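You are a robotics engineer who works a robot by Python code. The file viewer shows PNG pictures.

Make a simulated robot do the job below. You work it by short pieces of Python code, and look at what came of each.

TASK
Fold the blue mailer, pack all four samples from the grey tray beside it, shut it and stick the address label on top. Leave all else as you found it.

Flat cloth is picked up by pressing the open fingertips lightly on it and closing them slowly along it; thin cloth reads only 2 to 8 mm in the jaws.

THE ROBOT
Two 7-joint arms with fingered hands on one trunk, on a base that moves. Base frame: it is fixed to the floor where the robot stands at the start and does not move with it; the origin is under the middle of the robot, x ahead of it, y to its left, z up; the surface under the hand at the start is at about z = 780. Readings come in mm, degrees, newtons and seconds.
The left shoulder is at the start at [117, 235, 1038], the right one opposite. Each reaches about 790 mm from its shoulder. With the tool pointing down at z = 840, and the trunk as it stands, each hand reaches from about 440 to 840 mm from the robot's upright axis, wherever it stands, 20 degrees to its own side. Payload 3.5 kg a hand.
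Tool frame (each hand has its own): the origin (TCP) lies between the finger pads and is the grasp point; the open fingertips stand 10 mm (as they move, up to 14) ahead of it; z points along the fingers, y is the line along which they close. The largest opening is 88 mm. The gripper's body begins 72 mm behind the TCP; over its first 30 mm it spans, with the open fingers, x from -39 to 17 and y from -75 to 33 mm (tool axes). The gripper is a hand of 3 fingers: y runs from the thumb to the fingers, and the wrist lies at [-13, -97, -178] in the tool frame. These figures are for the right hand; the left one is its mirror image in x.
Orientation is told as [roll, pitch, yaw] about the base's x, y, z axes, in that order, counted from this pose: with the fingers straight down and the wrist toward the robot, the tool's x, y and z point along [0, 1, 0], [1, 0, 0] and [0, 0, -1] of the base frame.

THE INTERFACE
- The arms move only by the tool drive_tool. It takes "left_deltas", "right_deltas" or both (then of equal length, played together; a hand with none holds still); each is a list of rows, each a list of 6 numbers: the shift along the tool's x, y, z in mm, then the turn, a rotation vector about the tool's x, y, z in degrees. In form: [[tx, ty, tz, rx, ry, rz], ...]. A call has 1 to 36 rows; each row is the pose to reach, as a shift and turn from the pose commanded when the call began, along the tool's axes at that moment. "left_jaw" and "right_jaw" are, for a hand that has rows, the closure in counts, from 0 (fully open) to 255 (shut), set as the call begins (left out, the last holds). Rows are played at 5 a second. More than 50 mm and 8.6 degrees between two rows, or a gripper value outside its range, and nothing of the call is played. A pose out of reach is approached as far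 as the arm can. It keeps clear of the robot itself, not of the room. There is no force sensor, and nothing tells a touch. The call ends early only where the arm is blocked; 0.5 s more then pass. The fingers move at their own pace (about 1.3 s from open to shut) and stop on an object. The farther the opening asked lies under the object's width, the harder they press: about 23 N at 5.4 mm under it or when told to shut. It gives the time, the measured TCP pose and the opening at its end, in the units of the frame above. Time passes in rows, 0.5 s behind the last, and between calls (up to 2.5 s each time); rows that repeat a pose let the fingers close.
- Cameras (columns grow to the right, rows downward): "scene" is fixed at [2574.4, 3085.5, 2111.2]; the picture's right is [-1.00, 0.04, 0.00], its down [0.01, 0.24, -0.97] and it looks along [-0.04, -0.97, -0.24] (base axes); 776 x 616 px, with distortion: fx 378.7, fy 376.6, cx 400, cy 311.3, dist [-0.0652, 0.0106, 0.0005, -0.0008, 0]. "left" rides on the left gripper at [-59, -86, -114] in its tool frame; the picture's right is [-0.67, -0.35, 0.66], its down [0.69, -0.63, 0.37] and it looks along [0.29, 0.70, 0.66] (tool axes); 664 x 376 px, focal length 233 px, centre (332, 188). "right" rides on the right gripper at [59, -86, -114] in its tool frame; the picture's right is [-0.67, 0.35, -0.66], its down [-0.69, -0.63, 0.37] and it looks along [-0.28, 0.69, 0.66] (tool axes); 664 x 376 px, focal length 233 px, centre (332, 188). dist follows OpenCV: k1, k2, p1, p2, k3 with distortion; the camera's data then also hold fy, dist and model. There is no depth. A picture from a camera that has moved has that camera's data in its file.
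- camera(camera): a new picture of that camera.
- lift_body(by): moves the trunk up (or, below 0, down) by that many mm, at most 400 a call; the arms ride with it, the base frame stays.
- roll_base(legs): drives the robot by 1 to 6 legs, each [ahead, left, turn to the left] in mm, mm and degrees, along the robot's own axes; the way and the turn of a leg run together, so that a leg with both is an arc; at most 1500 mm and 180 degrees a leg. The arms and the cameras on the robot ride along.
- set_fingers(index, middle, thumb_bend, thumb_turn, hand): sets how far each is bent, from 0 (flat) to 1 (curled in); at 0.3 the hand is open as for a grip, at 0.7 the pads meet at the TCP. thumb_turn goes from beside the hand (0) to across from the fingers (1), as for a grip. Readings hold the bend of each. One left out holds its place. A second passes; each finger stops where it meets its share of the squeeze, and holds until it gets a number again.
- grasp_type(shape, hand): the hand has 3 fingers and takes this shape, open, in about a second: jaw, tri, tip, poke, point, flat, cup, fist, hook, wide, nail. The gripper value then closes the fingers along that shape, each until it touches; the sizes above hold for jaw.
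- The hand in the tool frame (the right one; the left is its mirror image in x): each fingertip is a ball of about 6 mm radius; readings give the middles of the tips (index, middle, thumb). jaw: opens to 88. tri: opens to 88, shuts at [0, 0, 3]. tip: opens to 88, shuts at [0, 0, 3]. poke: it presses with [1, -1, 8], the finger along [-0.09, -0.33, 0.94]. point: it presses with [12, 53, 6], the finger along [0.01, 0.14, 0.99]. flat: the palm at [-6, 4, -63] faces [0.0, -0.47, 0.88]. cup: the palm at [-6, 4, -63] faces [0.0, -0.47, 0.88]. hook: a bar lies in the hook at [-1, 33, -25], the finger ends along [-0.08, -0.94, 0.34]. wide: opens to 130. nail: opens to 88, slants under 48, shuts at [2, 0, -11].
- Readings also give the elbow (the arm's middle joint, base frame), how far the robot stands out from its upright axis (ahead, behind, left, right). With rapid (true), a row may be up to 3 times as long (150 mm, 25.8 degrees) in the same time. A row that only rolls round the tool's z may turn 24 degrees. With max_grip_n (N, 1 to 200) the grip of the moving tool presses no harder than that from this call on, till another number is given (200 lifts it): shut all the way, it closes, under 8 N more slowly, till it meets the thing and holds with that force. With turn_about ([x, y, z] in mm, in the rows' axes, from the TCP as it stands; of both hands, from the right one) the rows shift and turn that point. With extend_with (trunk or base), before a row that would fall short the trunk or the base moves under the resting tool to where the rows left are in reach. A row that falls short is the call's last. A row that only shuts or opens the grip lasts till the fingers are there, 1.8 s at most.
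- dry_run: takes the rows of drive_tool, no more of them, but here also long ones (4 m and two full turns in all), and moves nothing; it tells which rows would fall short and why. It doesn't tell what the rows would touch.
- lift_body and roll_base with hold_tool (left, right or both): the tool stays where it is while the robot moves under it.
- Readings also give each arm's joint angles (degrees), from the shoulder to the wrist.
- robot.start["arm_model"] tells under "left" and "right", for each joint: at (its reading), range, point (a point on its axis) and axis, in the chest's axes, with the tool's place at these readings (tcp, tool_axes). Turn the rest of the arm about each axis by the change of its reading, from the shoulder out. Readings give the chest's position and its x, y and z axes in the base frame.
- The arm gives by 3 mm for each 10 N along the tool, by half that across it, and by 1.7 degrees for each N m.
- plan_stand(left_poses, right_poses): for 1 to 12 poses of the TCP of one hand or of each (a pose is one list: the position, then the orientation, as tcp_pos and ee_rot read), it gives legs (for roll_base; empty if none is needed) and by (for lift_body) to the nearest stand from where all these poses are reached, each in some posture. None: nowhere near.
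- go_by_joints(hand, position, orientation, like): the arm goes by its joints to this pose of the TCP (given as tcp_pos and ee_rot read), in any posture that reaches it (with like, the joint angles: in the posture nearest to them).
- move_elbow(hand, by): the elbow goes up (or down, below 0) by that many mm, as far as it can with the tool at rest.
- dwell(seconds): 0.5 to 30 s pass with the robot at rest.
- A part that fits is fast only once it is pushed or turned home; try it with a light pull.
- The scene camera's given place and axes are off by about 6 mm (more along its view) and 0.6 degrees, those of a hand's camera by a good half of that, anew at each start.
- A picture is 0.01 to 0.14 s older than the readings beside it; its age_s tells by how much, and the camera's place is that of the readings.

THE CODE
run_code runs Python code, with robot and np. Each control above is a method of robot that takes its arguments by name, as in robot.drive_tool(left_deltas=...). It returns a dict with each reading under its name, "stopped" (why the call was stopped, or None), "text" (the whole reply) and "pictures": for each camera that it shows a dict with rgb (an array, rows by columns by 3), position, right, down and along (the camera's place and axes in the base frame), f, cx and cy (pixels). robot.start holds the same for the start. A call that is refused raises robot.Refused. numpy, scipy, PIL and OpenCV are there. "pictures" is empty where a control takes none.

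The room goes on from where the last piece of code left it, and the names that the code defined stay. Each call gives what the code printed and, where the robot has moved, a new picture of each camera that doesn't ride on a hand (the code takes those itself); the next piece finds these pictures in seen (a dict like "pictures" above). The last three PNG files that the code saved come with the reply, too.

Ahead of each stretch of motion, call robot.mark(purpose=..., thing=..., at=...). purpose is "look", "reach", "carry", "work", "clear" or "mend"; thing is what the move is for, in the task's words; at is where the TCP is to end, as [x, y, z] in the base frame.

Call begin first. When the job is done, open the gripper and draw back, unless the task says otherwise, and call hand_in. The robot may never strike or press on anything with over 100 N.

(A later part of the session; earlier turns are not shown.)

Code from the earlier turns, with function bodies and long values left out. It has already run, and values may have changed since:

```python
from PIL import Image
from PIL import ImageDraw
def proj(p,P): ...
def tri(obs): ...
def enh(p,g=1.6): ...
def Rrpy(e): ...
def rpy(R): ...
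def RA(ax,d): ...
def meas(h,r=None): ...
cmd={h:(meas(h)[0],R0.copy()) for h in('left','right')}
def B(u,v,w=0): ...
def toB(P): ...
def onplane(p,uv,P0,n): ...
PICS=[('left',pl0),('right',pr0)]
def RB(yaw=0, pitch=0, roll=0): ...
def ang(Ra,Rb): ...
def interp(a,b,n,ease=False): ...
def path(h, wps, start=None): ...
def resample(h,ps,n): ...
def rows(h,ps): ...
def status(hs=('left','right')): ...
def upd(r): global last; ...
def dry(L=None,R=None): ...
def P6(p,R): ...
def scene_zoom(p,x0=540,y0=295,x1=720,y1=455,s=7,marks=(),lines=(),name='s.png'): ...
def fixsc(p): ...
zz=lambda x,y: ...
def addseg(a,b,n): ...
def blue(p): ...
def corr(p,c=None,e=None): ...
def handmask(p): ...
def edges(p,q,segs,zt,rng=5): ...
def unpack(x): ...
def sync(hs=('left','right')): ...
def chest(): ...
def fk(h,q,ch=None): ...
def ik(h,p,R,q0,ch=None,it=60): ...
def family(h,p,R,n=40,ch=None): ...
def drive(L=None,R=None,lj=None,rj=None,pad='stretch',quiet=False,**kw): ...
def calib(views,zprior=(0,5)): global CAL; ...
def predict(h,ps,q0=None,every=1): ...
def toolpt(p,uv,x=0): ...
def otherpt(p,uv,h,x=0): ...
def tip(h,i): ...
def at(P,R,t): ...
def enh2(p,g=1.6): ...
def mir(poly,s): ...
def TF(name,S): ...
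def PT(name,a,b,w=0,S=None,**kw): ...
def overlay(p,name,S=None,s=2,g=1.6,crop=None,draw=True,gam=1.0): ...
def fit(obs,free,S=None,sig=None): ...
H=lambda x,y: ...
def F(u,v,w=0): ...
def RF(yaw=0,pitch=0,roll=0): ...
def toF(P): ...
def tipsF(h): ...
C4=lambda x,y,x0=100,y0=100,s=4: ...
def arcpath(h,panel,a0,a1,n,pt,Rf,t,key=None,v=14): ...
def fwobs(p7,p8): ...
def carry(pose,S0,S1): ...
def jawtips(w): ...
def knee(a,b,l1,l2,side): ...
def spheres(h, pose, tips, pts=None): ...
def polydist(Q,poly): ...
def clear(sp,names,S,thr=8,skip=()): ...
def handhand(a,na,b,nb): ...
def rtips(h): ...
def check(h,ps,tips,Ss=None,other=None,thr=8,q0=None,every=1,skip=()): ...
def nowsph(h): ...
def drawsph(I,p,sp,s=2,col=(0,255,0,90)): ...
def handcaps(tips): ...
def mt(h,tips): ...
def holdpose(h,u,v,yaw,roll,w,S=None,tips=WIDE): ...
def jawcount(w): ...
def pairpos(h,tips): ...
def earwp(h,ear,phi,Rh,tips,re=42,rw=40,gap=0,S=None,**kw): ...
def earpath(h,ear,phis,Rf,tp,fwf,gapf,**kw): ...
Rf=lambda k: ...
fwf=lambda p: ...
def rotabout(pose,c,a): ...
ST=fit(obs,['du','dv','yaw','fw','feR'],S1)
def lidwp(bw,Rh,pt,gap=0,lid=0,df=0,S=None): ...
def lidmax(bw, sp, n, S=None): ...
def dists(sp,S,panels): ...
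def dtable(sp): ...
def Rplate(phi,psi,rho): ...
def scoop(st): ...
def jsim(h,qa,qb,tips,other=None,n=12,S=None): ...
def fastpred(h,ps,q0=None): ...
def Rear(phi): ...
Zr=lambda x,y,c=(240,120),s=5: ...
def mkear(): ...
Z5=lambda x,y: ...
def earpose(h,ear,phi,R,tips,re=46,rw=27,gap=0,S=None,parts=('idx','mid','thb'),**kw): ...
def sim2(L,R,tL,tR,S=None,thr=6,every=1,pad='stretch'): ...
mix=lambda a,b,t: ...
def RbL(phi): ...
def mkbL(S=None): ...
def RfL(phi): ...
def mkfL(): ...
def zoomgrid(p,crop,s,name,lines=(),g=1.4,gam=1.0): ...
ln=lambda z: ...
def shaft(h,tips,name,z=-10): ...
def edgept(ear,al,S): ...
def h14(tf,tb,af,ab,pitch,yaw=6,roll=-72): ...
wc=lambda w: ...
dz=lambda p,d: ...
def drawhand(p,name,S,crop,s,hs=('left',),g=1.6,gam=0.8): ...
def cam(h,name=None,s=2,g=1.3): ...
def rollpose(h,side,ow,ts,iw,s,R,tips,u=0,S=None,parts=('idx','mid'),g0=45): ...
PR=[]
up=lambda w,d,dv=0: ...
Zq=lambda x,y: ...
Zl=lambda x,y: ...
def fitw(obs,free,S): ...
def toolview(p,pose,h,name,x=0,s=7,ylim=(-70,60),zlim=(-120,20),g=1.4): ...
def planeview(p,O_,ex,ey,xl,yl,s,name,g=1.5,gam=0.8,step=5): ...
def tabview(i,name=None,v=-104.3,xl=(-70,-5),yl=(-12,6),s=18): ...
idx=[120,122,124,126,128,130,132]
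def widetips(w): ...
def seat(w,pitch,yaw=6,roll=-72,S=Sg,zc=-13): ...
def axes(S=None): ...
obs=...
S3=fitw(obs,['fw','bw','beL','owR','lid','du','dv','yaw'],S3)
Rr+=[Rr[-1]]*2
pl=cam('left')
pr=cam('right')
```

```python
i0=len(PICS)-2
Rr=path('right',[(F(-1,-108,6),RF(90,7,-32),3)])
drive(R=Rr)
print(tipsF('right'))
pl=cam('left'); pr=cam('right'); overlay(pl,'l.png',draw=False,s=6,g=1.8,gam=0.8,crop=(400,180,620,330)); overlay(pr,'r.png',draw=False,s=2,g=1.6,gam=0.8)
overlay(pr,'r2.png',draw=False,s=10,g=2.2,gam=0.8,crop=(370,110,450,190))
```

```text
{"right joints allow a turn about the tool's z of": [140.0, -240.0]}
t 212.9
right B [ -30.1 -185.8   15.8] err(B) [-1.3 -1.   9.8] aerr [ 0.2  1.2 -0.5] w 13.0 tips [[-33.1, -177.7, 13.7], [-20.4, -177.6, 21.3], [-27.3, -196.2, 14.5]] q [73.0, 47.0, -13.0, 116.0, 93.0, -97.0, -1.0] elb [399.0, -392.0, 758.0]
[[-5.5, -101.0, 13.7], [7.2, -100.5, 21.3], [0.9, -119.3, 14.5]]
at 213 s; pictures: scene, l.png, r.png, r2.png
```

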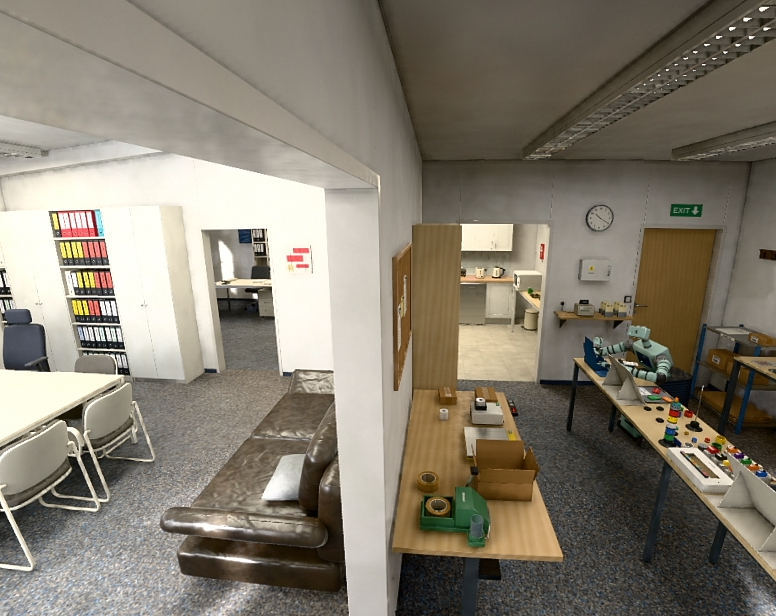

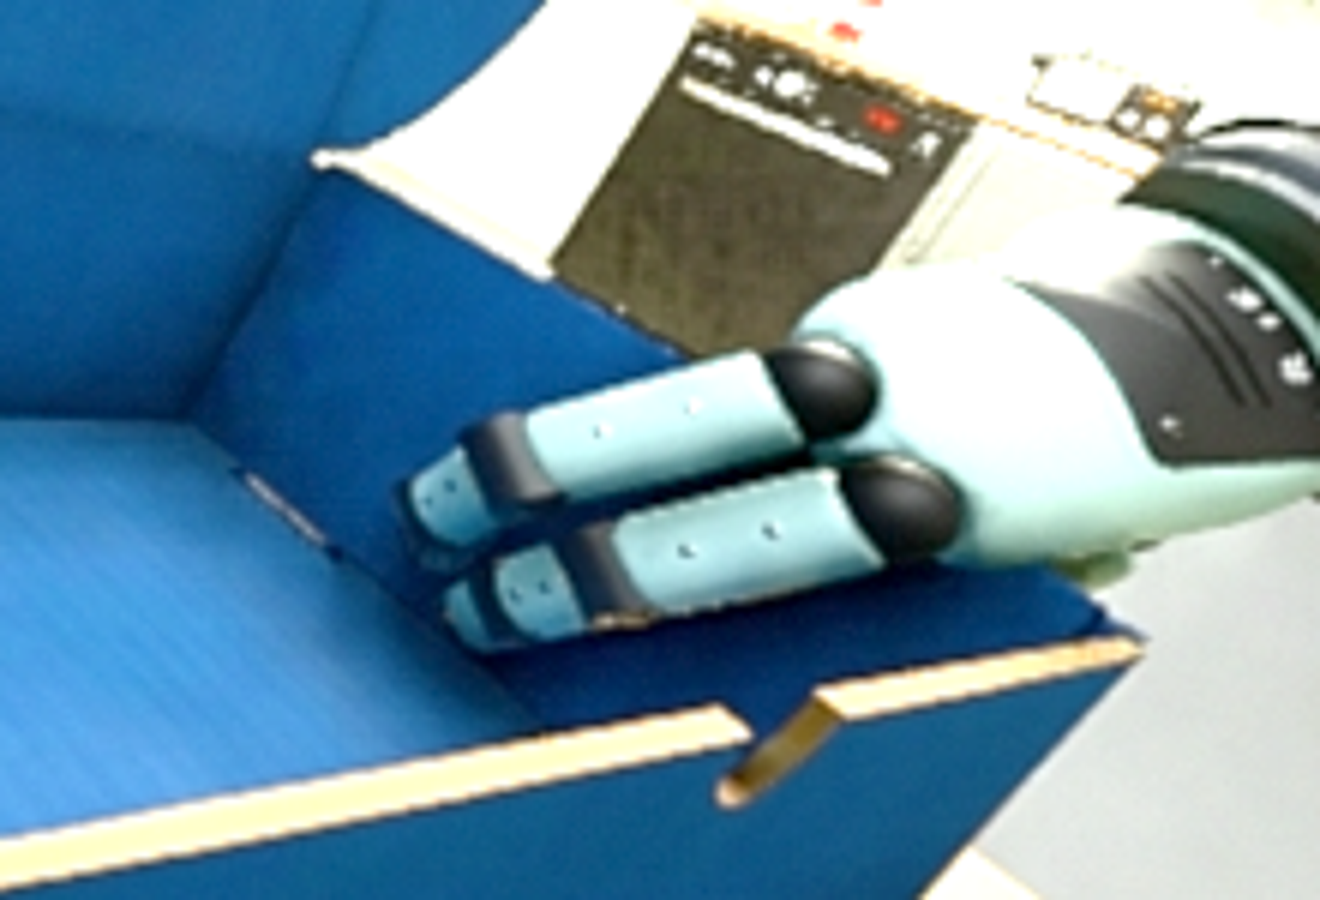

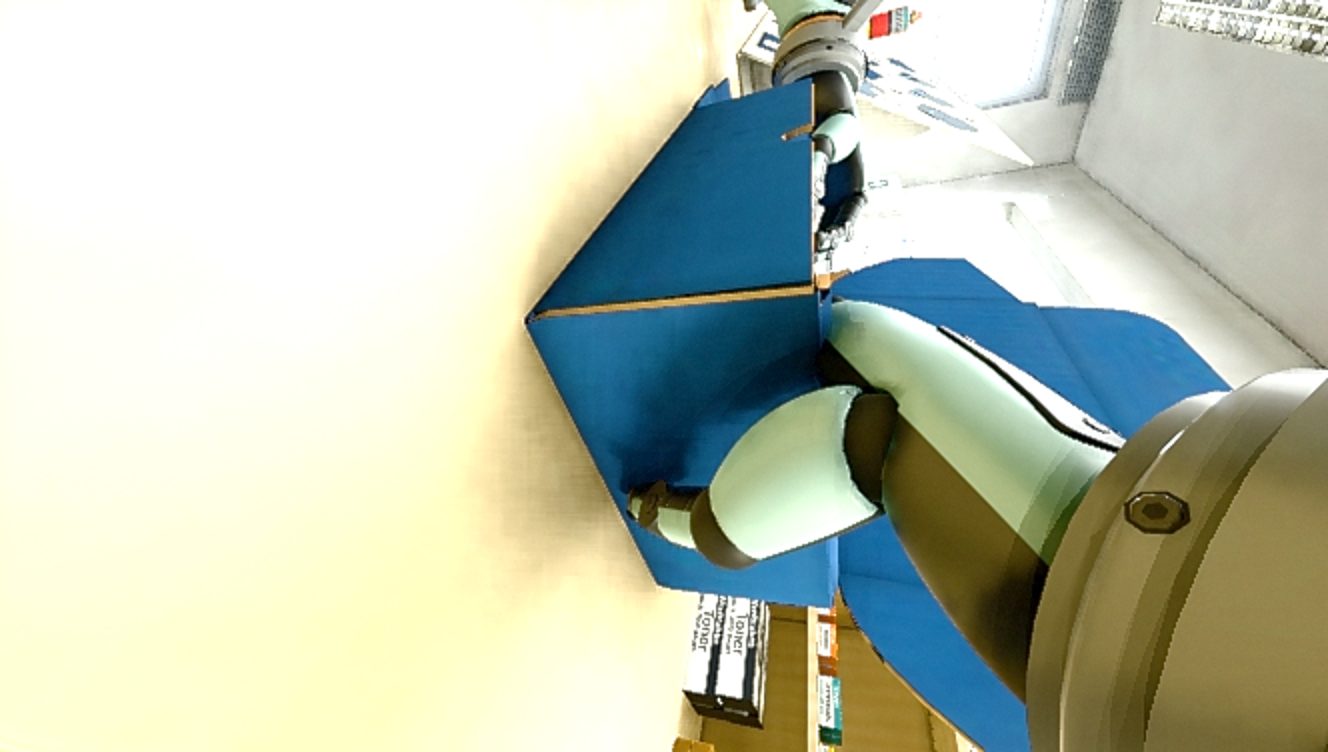

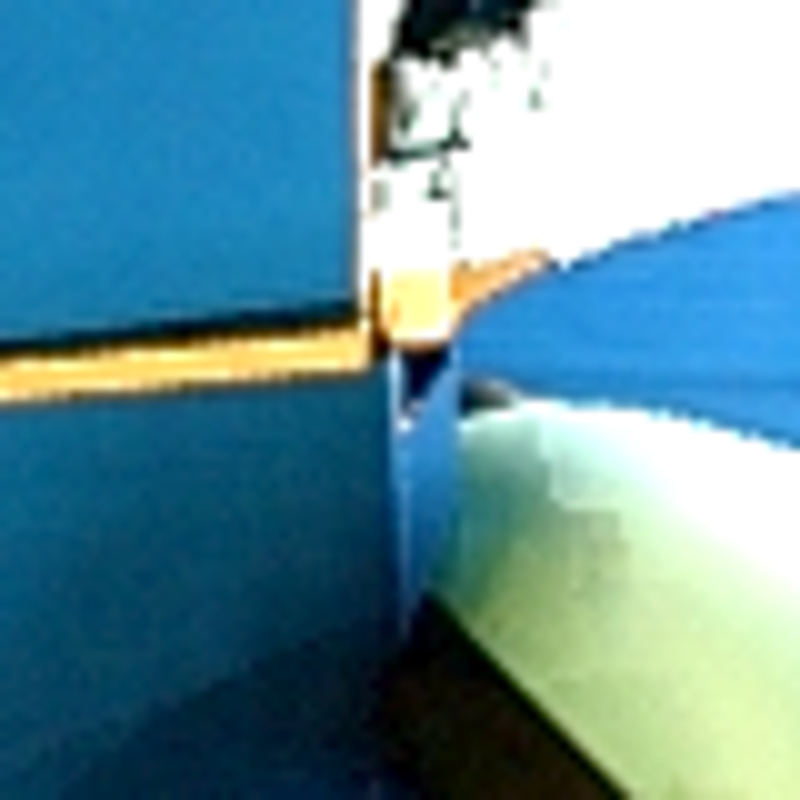

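```python
idx=[i for i,(h,p) in enumerate(PICS) if h=='left' and p['t']>185]
print([(i,round(PICS[i][1]['t'],1)) for i in idx])
def tabcrop(p,S=None,side='R',su=1,s=14,hw=22,hh=16):
    sv=1 if side=='L' else -1
    c=proj(corr(p),PT('floor',35*su,sv*105,0,S=S or ST))[0]; x,y=int(round(c[0])),int(round(c[1]))
    return overlay(p,None,draw=False,s=s,g=2.4,gam=0.8,crop=(x-hw,y-hh,x+hw,y+hh))
def sheet(ims,name,n=3,labels=None):
    w,h=ims[0].size; m=(len(ims)+n-1)//n; I=Image.new('RGB',(w*n,h*m)); D=ImageDraw.Draw(I)
    for k,a in enumerate(ims):
        I.paste(a,(w*(k%n),h*(k//n)))
        if labels: D.text((w*(k%n)+4,h*(k//n)+4),str(labels[k]),fill=(255,255,0))
    I.save(name)
sel=[i for i in idx if 190<PICS[i][1]['t']<202][-7:]+idx[-2:]
sheet([tabcrop(PICS[i][1],s=10) for i in sel],'l.png',3,[(i,round(PICS[i][1]['t'],1)) for i in sel])
```

```text
Traceback (most recent call last):
  File "code159", line 1, in <module>
    idx=[i for i,(h,p) in enumerate(PICS) if h=='left' and p['t']>185]
                                                           ~^^^^^
KeyError: 't'
at 213 s; pictures: none, as the robot has not moved
```

```python
idx=[i for i,(h,p) in enumerate(PICS) if h=='left' and p.get('t',0)>185]
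print([(i,round(PICS[i][1]['t'],1)) for i in idx])
def tabcrop(p,S=None,side='R',su=1,s=14,hw=22,hh=16):
    sv=1 if side=='L' else -1
    c=proj(corr(p),PT('floor',35*su,sv*105,0,S=S or ST))[0]; x,y=int(round(c[0])),int(round(c[1]))
    return overlay(p,None,draw=False,s=s,g=2.4,gam=0.8,crop=(x-hw,y-hh,x+hw,y+hh))
def sheet(ims,name,n=3,labels=None):
    w,h=ims[0].size; m=(len(ims)+n-1)//n; I=Image.new('RGB',(w*n,h*m)); D=ImageDraw.Draw(I)
    for k,a in enumerate(ims):
        I.paste(a,(w*(k%n),h*(k//n)))
        if labels: D.text((w*(k%n)+4,h*(k//n)+4),str(labels[k]),fill=(255,255,0))
    I.save(name)
sel=[i for i in idx if 188<PICS[i][1]['t']<201][-7:]+idx[-2:]
sheet([tabcrop(PICS[i][1],s=10) for i in sel],'l.png',3,[(i,round(PICS[i][1]['t'],1)) for i in sel])
```

```text
[(114, 187.8), (116, 187.8), (118, 189.4), (120, 191.2), (122, 194.9), (124, 196.2), (126, 197.4), (128, 197.4), (130, 198.3), (132, 200.0), (134, 202.1), (136, 202.1), (137, 202.1), (139, 203.0), (141, 204.9), (143, 206.2), (145, 208.4), (147, 209.6), (149, 211.6), (151, 212.9)]
at 213 s; pictures: l.png
```

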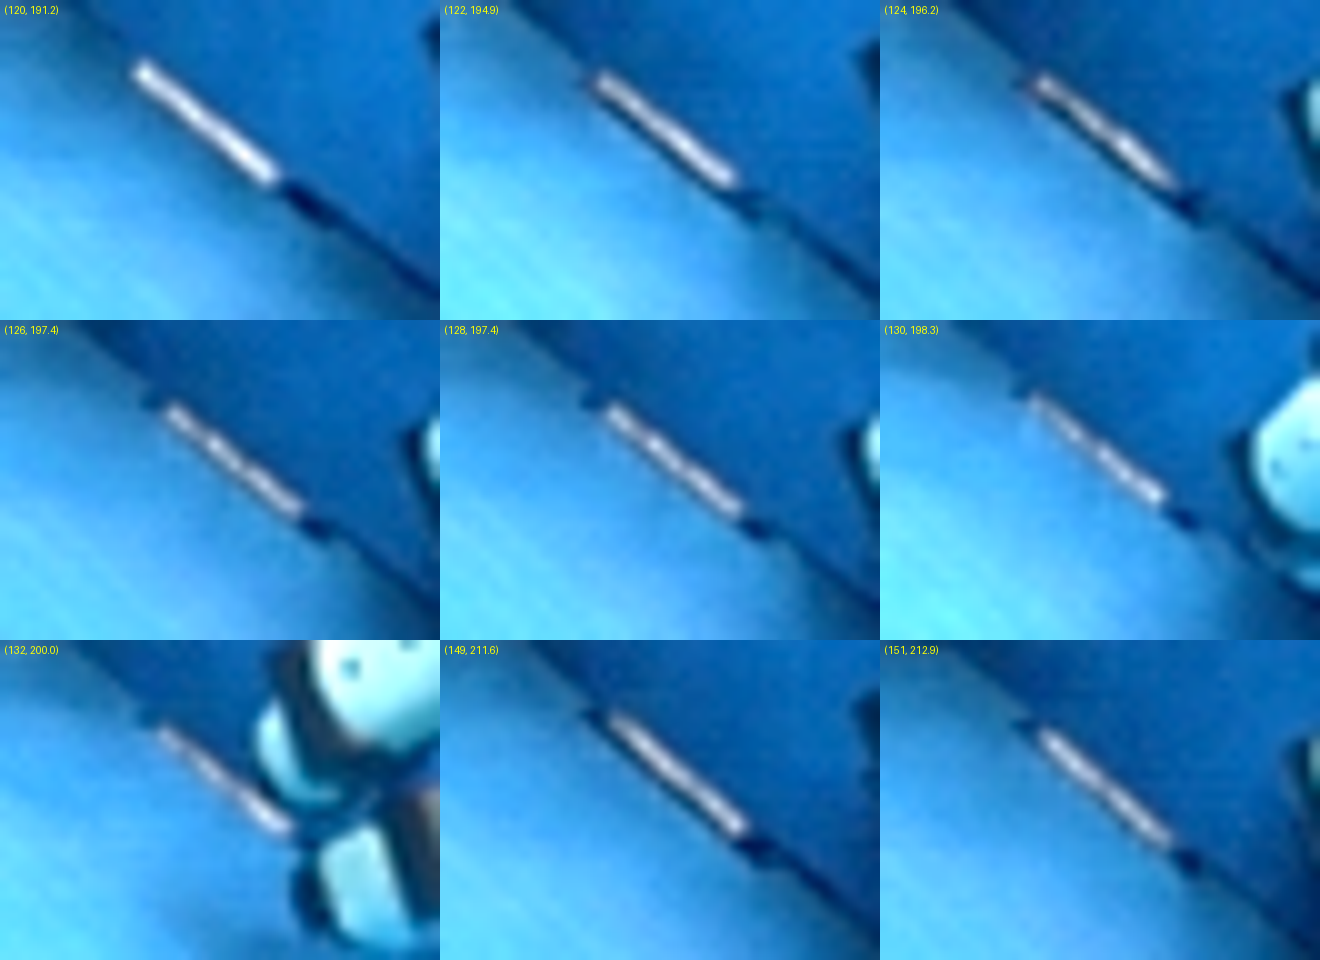

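```python
Rr=path('right',[(F(-0.5,-107.5,-1.5),RF(90,7,-33),2.5)])
drive(R=Rr)
print(tipsF('right'))
pl=cam('left'); pr=cam('right')
sheet([tabcrop(PICS[i][1],s=10) for i in (149,151,len(PICS)-2)],'l.png',3)
sheet([overlay(PICS[i][1],None,draw=False,s=12,g=2.2,gam=0.8,crop=(385,125,440,185)) for i in (152,len(PICS)-1)],'r2.png',2)
overlay(pl,'l2.png',draw=False,s=6,g=1.8,gam=0.8,crop=(400,180,620,330))
```

```text
{"right joints allow a turn about the tool's z of": [140.0, -240.0]}
t 213.9
right B [ -31.6 -185.7   14.5] err(B) [-3.3 -1.4 16. ] aerr [ 0.4  2.3 -0.9] w 13.1 tips [[-34.5, -177.5, 12.4], [-21.8, -177.6, 20.0], [-28.5, -195.2, 14.8]] q [72.0, 47.0, -13.0, 116.0, 92.0, -97.0, -0.0] elb [398.0, -390.0, 759.0]
[[-6.9, -100.9, 12.4], [5.8, -100.6, 20.0], [-0.3, -118.3, 14.8]]
at 214 s; pictures: scene, l.png, r2.png, l2.png
```

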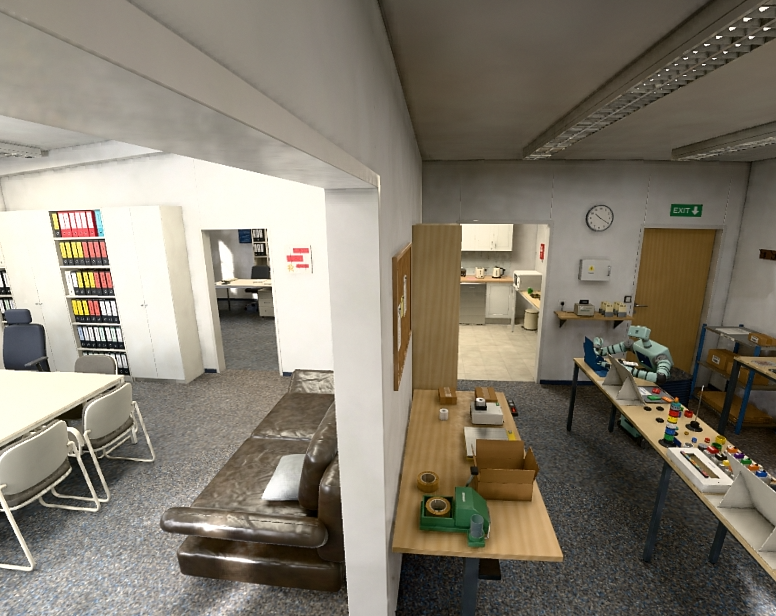

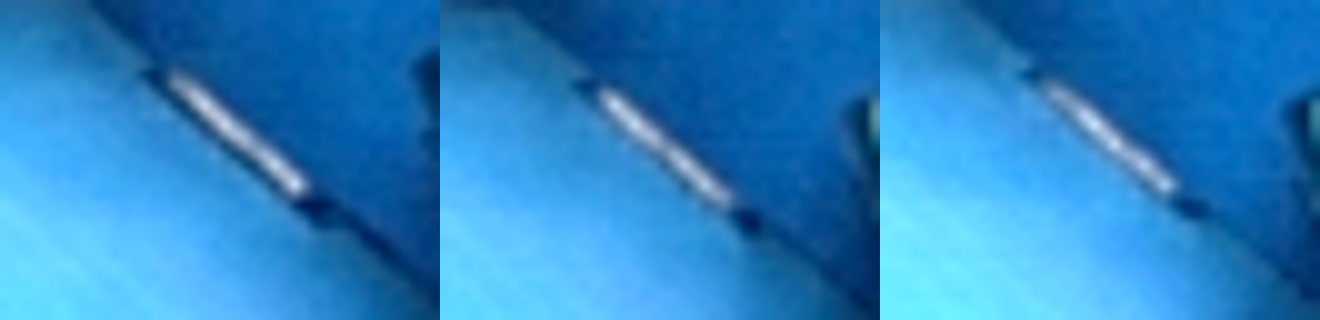

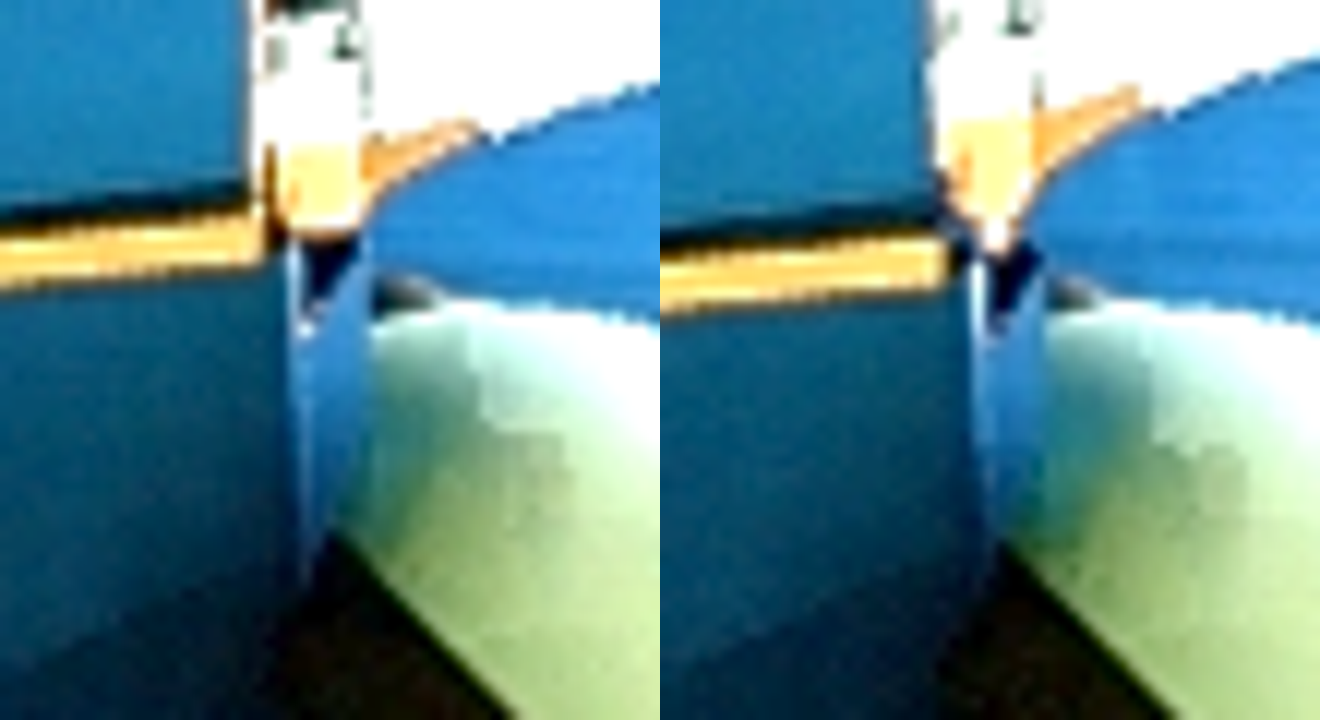

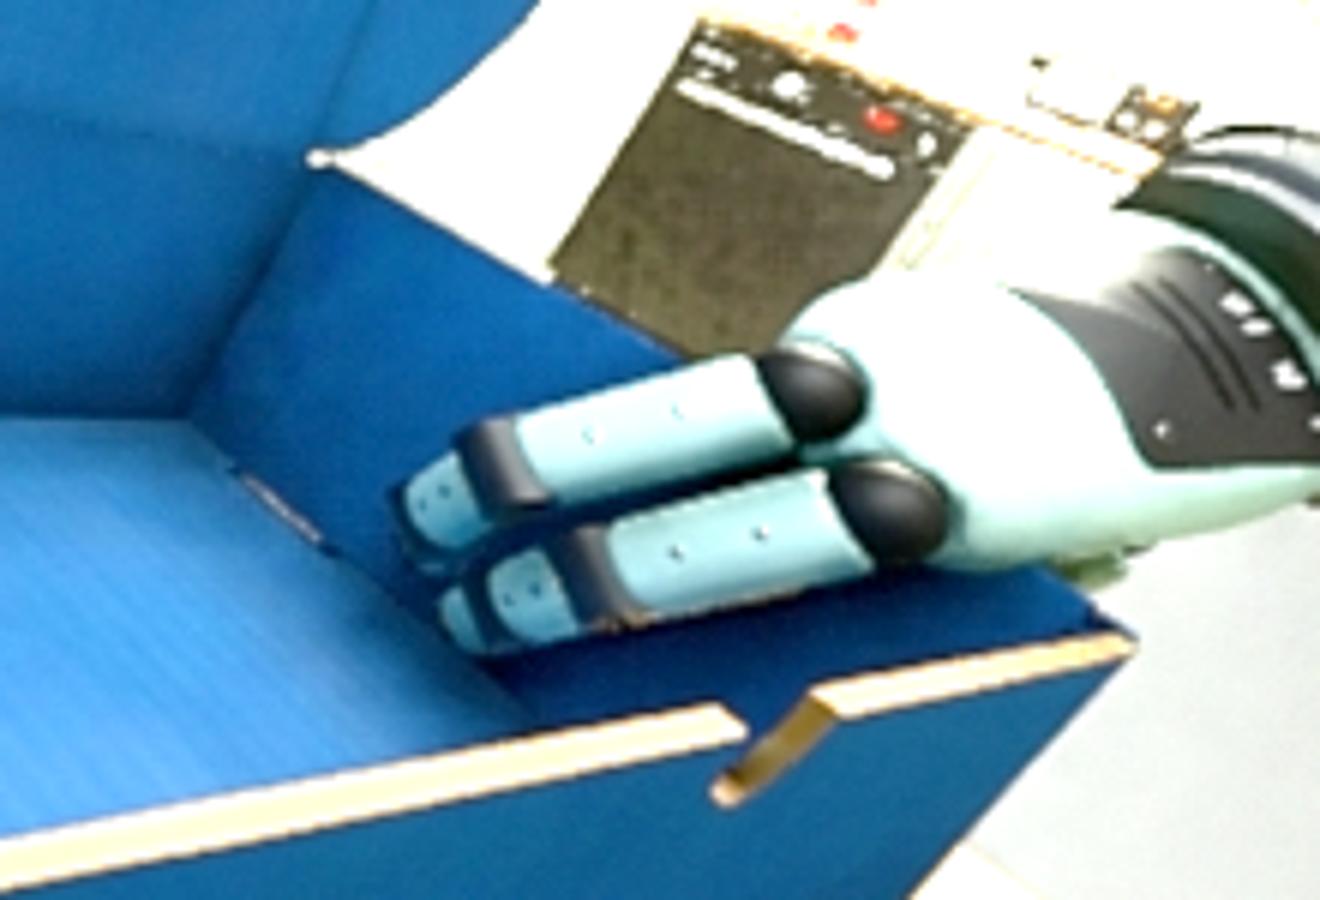

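```python
print([(i,PICS[i][0][0],round(PICS[i][1].get('t',0))) for i in range(len(PICS))])
sel=list(range(96,122))
sheet([overlay(PICS[i][1],None,draw=False,s=0.55,g=1.6,gam=0.8) for i in sel],'l.png',4,[(i,PICS[i][0][0]) for i in sel])
```

```text
[(0, 'l', 0), (1, 'r', 0), (2, 'l', 2), (3, 'r', 2), (4, 'l', 6), (5, 'r', 6), (6, 'l', 10), (7, 'r', 10), (8, 'l', 12), (9, 'r', 12), (10, 'l', 15), (11, 'r', 15), (12, 'r', 17), (13, 'r', 18), (14, 'r', 20), (15, 'l', 20), (16, 'r', 24), (17, 'r', 27), (18, 'l', 27), (19, 'r', 30), (20, 'l', 30), (21, 'r', 36), (22, 'l', 36), (23, 'r', 42), (24, 'l', 42), (25, 'r', 43), (26, 'l', 43), (27, 'r', 48), (28, 'l', 48), (29, 'r', 51), (30, 'l', 51), (31, 'r', 52), (32, 'l', 52), (33, 'r', 54), (34, 'l', 54), (35, 'r', 55), (36, 'l', 55), (37, 'r', 59), (38, 'l', 59), (39, 'r', 63), (40, 'l', 63), (41, 'r', 65), (42, 'l', 65), (43, 'r', 74), (44, 'l', 74), (45, 'r', 76), (46, 'l', 76), (47, 'r', 82), (48, 'l', 82), (49, 'r', 85), (50, 'l', 85), (51, 'r', 89), (52, 'l', 89), (53, 'r', 92), (54, 'l', 92), (55, 'r', 93), (56, 'l', 93), (57, 'r', 96), (58, 'l', 96), (59, 'r', 100), (60, 'l', 100), (61, 'l', 100), (62, 'r', 100), (63, 'r', 103), (64, 'r', 108), (65, 'r', 111), (66, 'l', 111), (67, 'r', 114), (68, 'l', 114), (69, 'r', 115), (70, 'l', 115), (71, 'r', 117), (72, 'l', 117), (73, 'r', 119), (74, 'l', 119), (75, 'r', 122), (76, 'l', 122), (77, 'r', 123), (78, 'l', 123), (79, 'r', 124), (80, 'r', 126), (81, 'r', 130), (82, 'l', 130), (83, 'r', 134), (84, 'l', 134), (85, 'r', 136), (86, 'l', 136), (87, 'r', 141), (88, 'l', 141), (89, 'r', 144), (90, 'l', 144), (91, 'r', 148), (92, 'l', 148), (93, 'r', 156), (94, 'l', 156), (95, 'r', 159), (96, 'l', 159), (97, 'r', 159), (98, 'l', 159), (99, 'r', 165), (100, 'l', 165), (101, 'r',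 168), (102, 'l', 168), (103, 'r', 172), (104, 'l', 172), (105, 'r', 178), (106, 'l', 178), (107, 'r', 181), (108, 'l', 181), (109, 'r', 183), (110, 'l', 183), (111, 'r', 184), (112, 'l', 184), (113, 'r', 188), (114, 'l', 188), (115, 'r', 188), (116, 'l', 188), (117, 'r', 189), (118, 'l', 189), (119, 'r', 191), (120, 'l', 191), (121, 'r', 195), (122, 'l', 195), (123, 'r', 196), (124, 'l', 196), (125, 'r', 197), (126, 'l', 197), (127, 'r', 197), (128, 'l', 197), (129, 'r', 198), (130, 'l', 198), (131, 'r', 200), (132, 'l', 200), (133, 'r', 202), (134, 'l', 202), (135, 'r', 202), (136, 'l', 202), (137, 'l', 202), (138, 'r', 202), (139, 'l', 203), (140, 'r', 203), (141, 'l', 205), (142, 'r', 205), (143, 'l', 206), (144, 'r', 206), (145, 'l', 208), (146, 'r', 208), (147, 'l', 210), (148, 'r', 210), (149, 'l', 212), (150, 'r', 212), (151, 'l', 213), (152, 'r', 213), (153, 'l', 214), (154, 'r', 214)]
at 214 s; pictures: l.png
```

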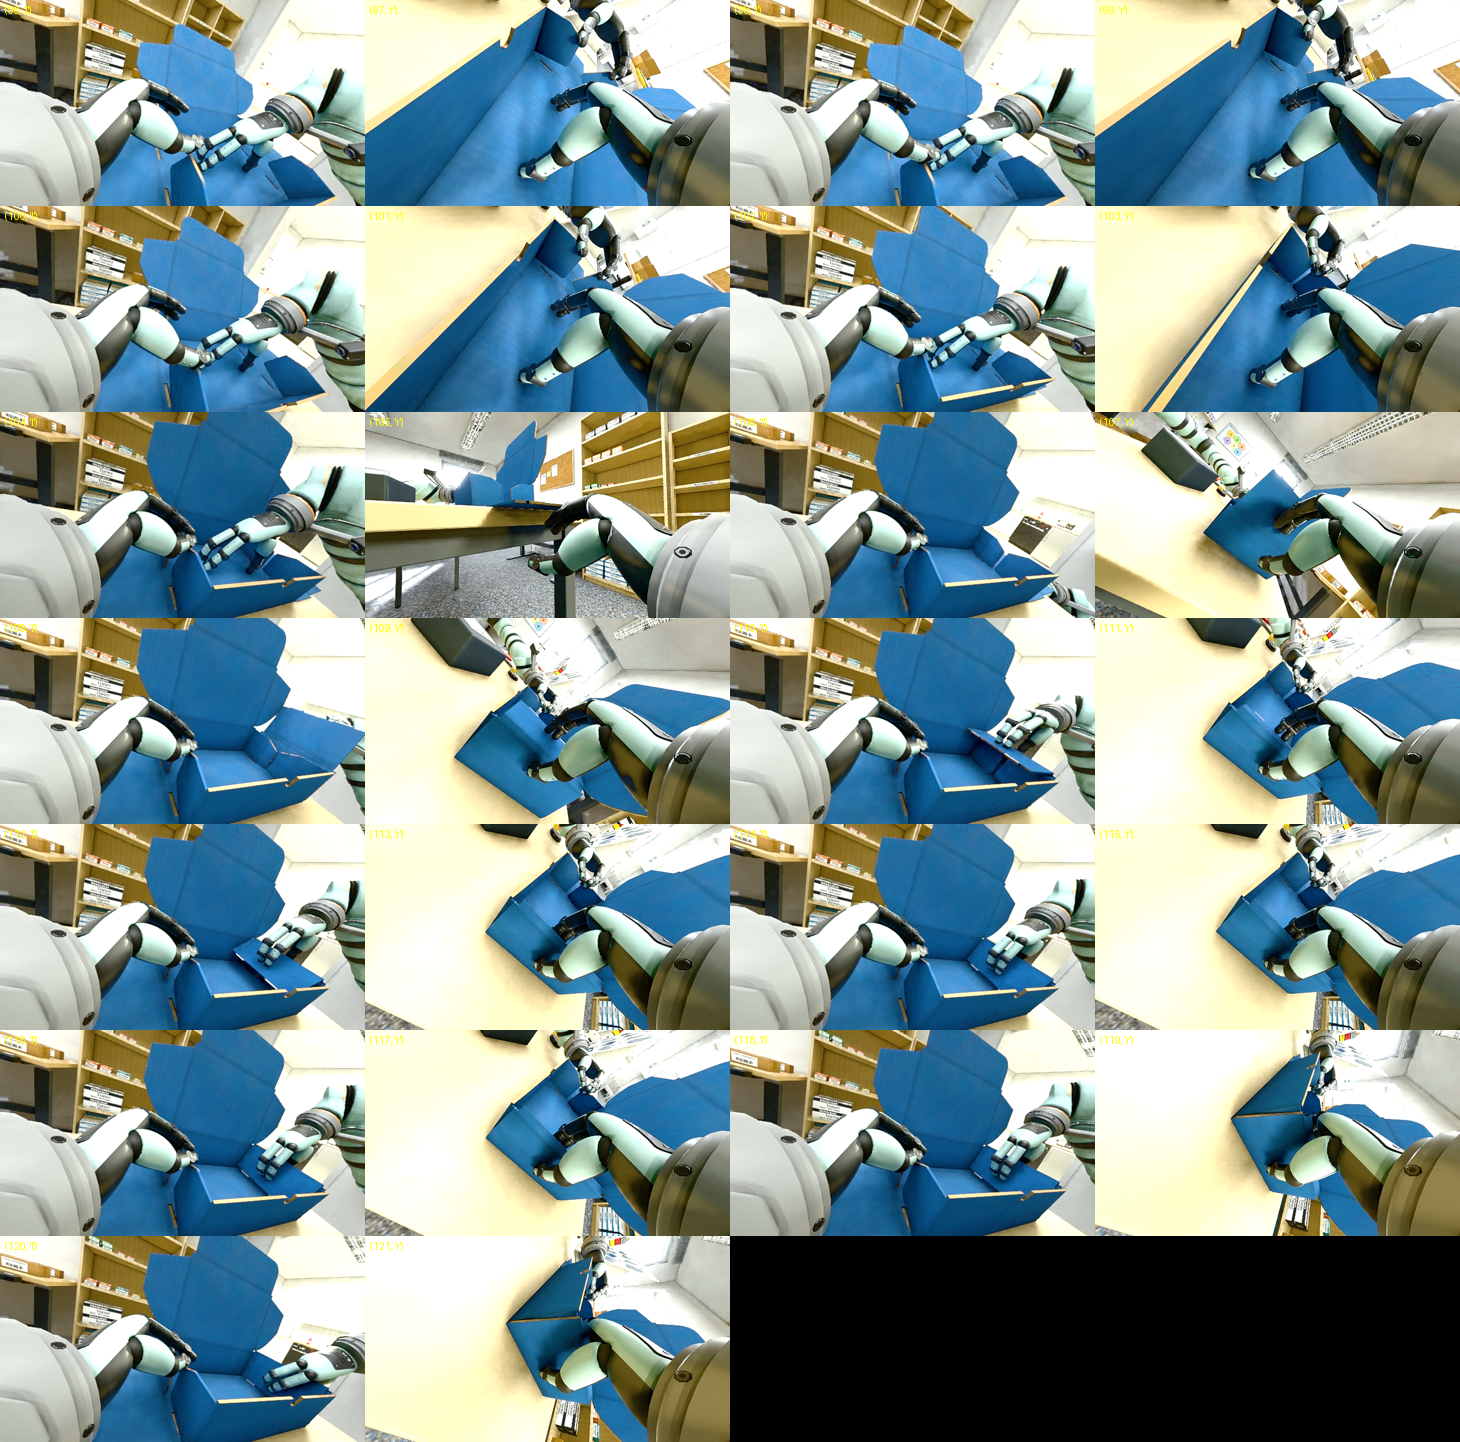

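```python
def Zc(i,x,y,hw=35,hh=25,s=9,g=2.0): return overlay(PICS[i][1],None,draw=False,s=s,g=g,gam=0.8,crop=(x-hw,y-hh,x+hw,y+hh))
sheet([Zc(111,282,178),Zc(112,462,258),Zc(110,470,230),Zc(108,560,190),Zc(114,450,258),Zc(139,490,318),Zc(139,440,270),Zc(109,330,150)],'l.png',2,[111,112,110,108,114,139,139,109])
```

```text
at 214 s; pictures: l.png
```

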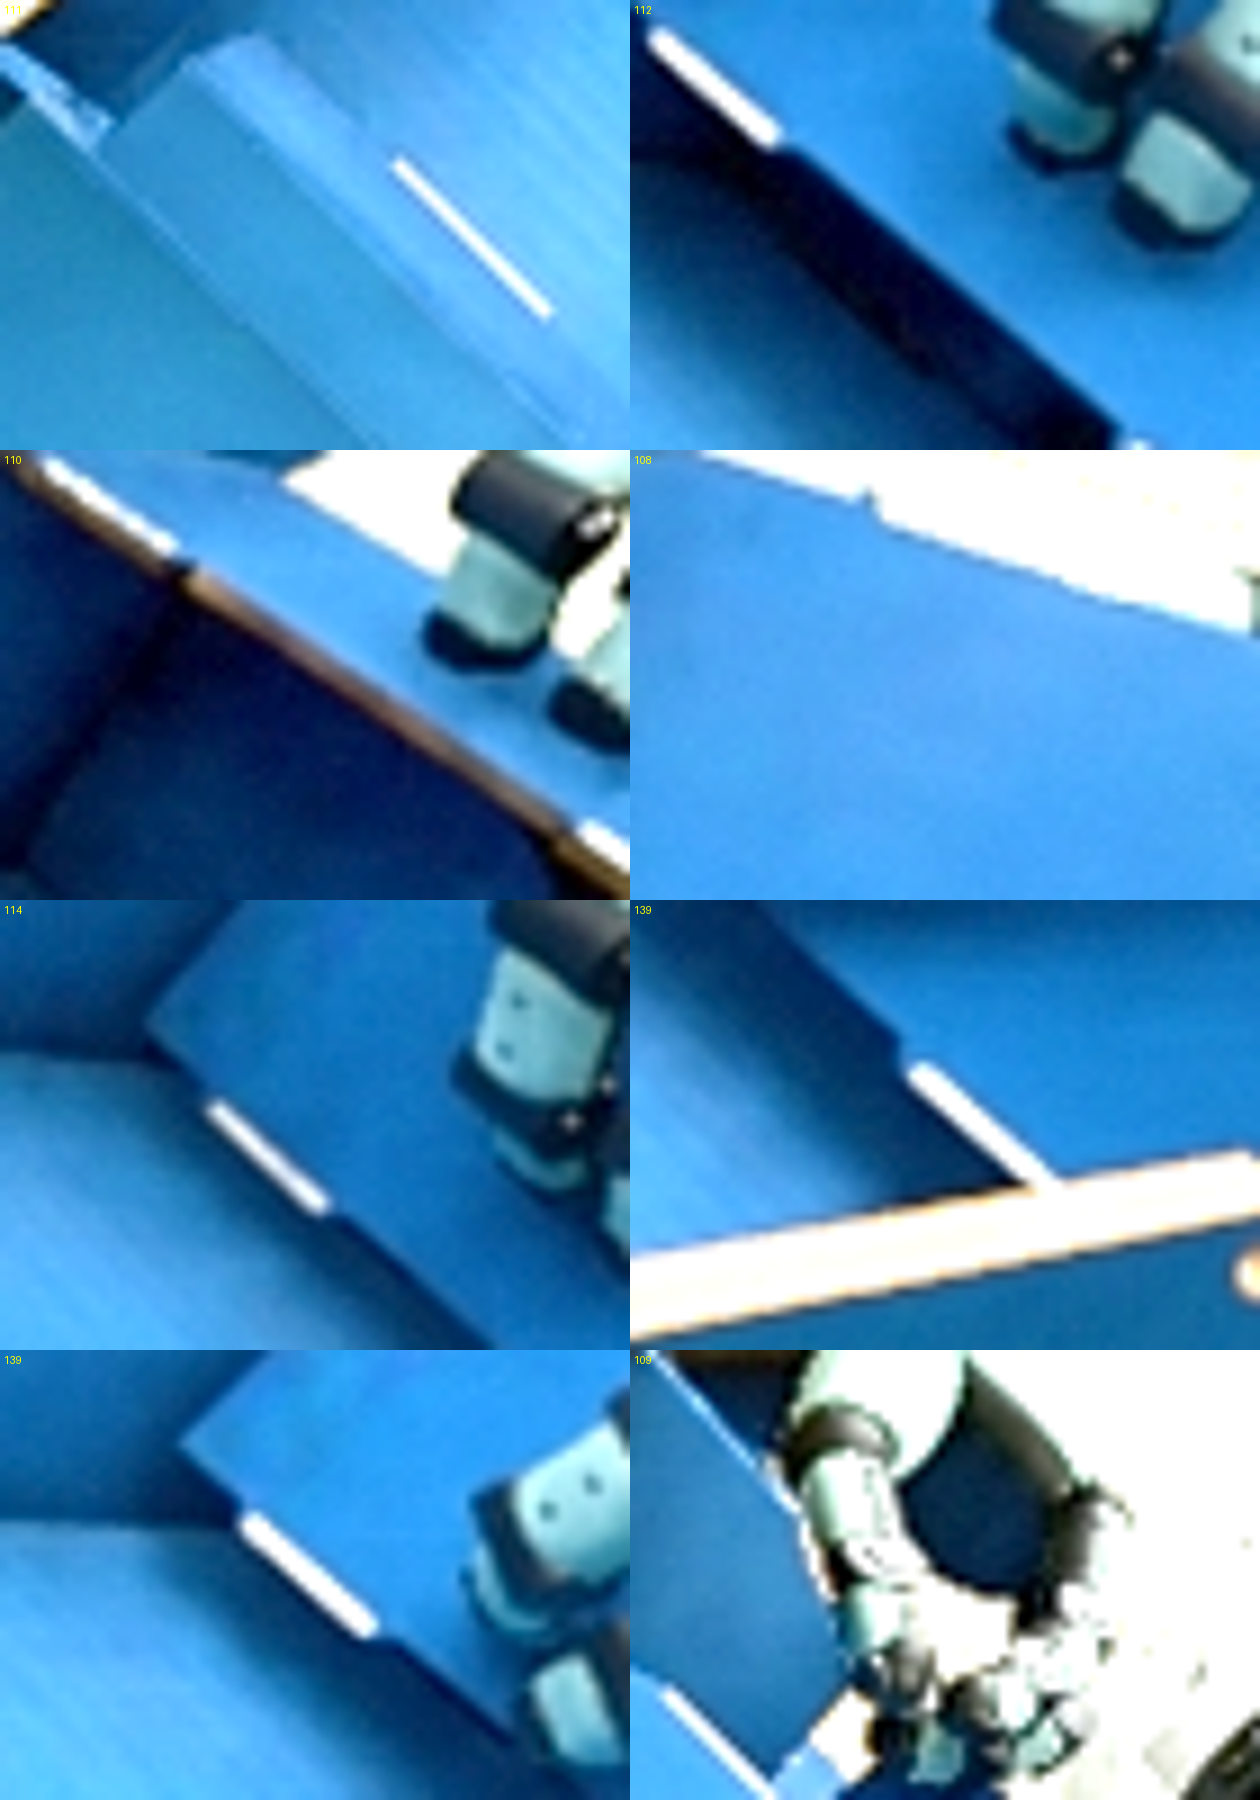

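```python
from scipy.ndimage import map_coordinates
def band(i,S=None,side='R',su=1,verbose=True):
    p=PICS[i][1]; q=corr(p); sv=1 if side=='L' else -1; S=S or ST
    im=(p['rgb']/255.)**2.2
    a=proj(q,PT('floor',28*su,sv*105,0,S=S))[0]; b=proj(q,PT('floor',42*su,sv*105,0,S=S))[0]
    c=(a+b)/2; 
    # find brightest red blob near c
    x,y=int(c[0]),int(c[1]); sub=im[y-12:y+13,x-12:x+13,0]; w=np.clip(sub-np.median(sub)-0.3*(sub.max()-np.median(sub)),0,None)
    yy,xx=np.mgrid[-12:13,-12:13]; c=np.array([x+(w*xx).sum()/w.sum(),y+(w*yy).sum()/w.sum()])
    e=(b-a)/np.linalg.norm(b-a); n=np.array([e[1],-e[0]]); 
    if n[1]>0: n=-n
    ts=np.arange(-5,5.1,0.5); prof=[]
    for t in ts:
        P=c+np.outer(np.linspace(-4,4,17),e)+t*n
        prof.append([map_coordinates(im[...,k],[P[:,1],P[:,0]],order=1).mean() for k in range(3)])
    prof=np.array(prof); 
    # gap line profile further along
    g=[]
    for t in ts:
        P=c+np.outer(np.linspace(15,19,9),e*np.sign(e[0]))+t*n
        g.append(map_coordinates(im[...,2],[P[:,1],P[:,0]],order=1).mean())
    mmpx=np.linalg.norm(PT('floor',35*su,sv*105,0,S=S)-q['position'])
    wallB=prof[-4:,2].mean(); red=prof[:,0]-np.where(ts<0,prof[:4,0].mean(),prof[-4:,0].mean())
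    print(i,'c',c.round(1),'int red/wallB',round(red.clip(0).sum()*.5/wallB,2),'peak',round(prof[:,0].max()/wallB,2),'\n   B',(prof[:,2]/wallB).round(2).tolist(),'\n   gap',(np.array(g)/wallB).round(2).tolist())
for i in (120,122,124,126,130,149,151,153): band(i)
```

```text
120 c [456.2 267.7] int red/wallB 2.3 peak 1.36 
   B [1.37, 1.24, 1.12, 1.02, 0.91, 0.77, 0.66, 0.74, 1.17, 1.93, 2.44, 2.09, 1.38, 0.88, 0.73, 0.79, 0.89, 0.96, 1.0, 1.01, 1.03] 
   gap [0.99, 0.9, 0.82, 0.75, 0.68, 0.63, 0.58, 0.55, 0.52, 0.48, 0.42, 0.36, 0.37, 0.47, 0.66, 0.83, 0.93, 0.96, 0.98, 1.0, 1.01]
122 c [459.3 269.3] int red/wallB 1.7 peak 1.07 
   B [2.3, 2.2, 2.11, 1.96, 1.67, 1.21, 0.74, 0.6, 0.98, 1.7, 2.15, 1.88, 1.31, 0.91, 0.79, 0.85, 0.93, 0.97, 1.0, 1.01, 1.02] 
   gap [1.29, 1.21, 1.14, 1.07, 1.0, 0.94, 0.88, 0.81, 0.72, 0.59, 0.47, 0.41, 0.44, 0.55, 0.69, 0.8, 0.86, 0.88, 0.89, 0.89, 0.89]
124 c [459.2 269.4] int red/wallB 1.57 peak 1.0 
   B [2.46, 2.37, 2.29, 2.17, 1.89, 1.42, 0.88, 0.63, 0.94, 1.61, 2.06, 1.79, 1.25, 0.87, 0.77, 0.82, 0.91, 0.97, 0.99, 1.01, 1.03] 
   gap [1.35, 1.26, 1.19, 1.11, 1.04, 0.98, 0.91, 0.83, 0.73, 0.61, 0.46, 0.37, 0.39, 0.5, 0.67, 0.8, 0.87, 0.89, 0.89, 0.89, 0.9]
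126 c [458.2 266.9] int red/wallB 1.31 peak 0.79 
   B [2.7, 2.63, 2.52, 2.43, 2.31, 2.07, 1.7, 1.34, 1.3, 1.66, 1.95, 1.65, 1.13, 0.79, 0.72, 0.79, 0.89, 0.94, 0.98, 1.02, 1.06] 
   gap [1.77, 1.71, 1.62, 1.5, 1.4, 1.31, 1.21, 1.11, 1.0, 0.89, 0.77, 0.65, 0.57, 0.62, 0.76, 0.91, 0.97, 0.97, 0.95, 0.94, 0.94]
130 c [460.6 269.2] int red/wallB 1.14 peak 0.67 
   B [2.61, 2.54, 2.46, 2.39, 2.28, 2.1, 1.86, 1.64, 1.6, 1.8, 1.94, 1.64, 1.14, 0.83, 0.76, 0.82, 0.9, 0.95, 0.99, 1.02, 1.04] 
   gap [0.96, 0.9, 0.85, 0.81, 0.77, 0.72, 0.68, 0.65, 0.62, 0.59, 0.56, 0.52, 0.47, 0.45, 0.51, 0.59, 0.61, 0.58, 0.52, 0.46, 0.41]
149 c [448.9 264.4] int red/wallB 1.57 peak 0.98 
   B [2.39, 2.33, 2.27, 2.17, 1.96, 1.49, 0.94, 0.71, 1.01, 1.68, 2.09, 1.82, 1.27, 0.89, 0.8, 0.86, 0.93, 0.97, 0.99, 1.01, 1.03] 
   gap [1.66, 1.51, 1.4, 1.28, 1.15, 1.04, 0.95, 0.87, 0.77, 0.63, 0.47, 0.34, 0.33, 0.44, 0.6, 0.74, 0.81, 0.82, 0.81, 0.78, 0.74]
151 c [445.9 263.4] int red/wallB 1.59 peak 0.93 
   B [2.65, 2.58, 2.51, 2.45, 2.35, 2.13, 1.79, 1.49, 1.54, 1.96, 2.22, 1.84, 1.24, 0.85, 0.78, 0.85, 0.93, 0.98, 1.0, 1.0, 1.02] 
   gap [1.88, 1.74, 1.59, 1.45, 1.32, 1.19, 1.07, 0.97, 0.89, 0.81, 0.73, 0.65, 0.6, 0.65, 0.77, 0.88, 0.92, 0.9, 0.87, 0.84, 0.82]
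153 c [446.9 264.7] int red/wallB 1.39 peak 0.82 
   B [2.71, 2.63, 2.56, 2.48, 2.37, 2.15, 1.81, 1.51, 1.5, 1.84, 2.04, 1.67, 1.15, 0.83, 0.76, 0.83, 0.91, 0.96, 0.99, 1.01, 1.04] 
   gap [1.87, 1.75, 1.63, 1.52, 1.43, 1.34, 1.24, 1.14, 1.07, 1.01, 0.93, 0.83, 0.73, 0.68, 0.71, 0.75, 0.76, 0.76, 0.76, 0.76, 0.78]
at 214 s; pictures: none, as the robot has not moved
```

```python
Rr=[cmd['right']]+path('right',[(F(-1,-106,20),RF(90,7,-32),5)])
drive(R=Rr,rj=jawcount(14))
print(tipsF('right'))
pl=cam('left'); pr=cam('right')
sheet([tabcrop(PICS[i][1],s=10) for i in (149,153,len(PICS)-2)],'l.png',3)
sheet([overlay(PICS[i][1],None,draw=False,s=10,g=2.2,gam=0.8,crop=(370,115,440,185)) for i in (150,len(PICS)-1)],'r2.png',2)
overlay(pl,'l2.png',draw=False,s=6,g=1.8,gam=0.8,crop=(400,180,620,330))
```

```text
{"right joints allow a turn about the tool's z of": [150.0, -240.0]}
t 215.6
right B [ -30.  -182.7   18.8] err(B) [-1.2  0.1 -1.2] aerr [0.  0.2 0. ] w 14.4 tips [[-33.0, -173.4, 15.7], [-20.1, -173.9, 24.1], [-26.7, -194.6, 17.1]] q [73.0, 46.0, -13.0, 117.0, 93.0, -97.0, -1.0] elb [400.0, -389.0, 761.0]
[[-5.5, -96.7, 15.7], [7.3, -96.8, 24.1], [1.4, -117.7, 17.1]]
at 216 s; pictures: scene, l.png, r2.png, l2.png
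```

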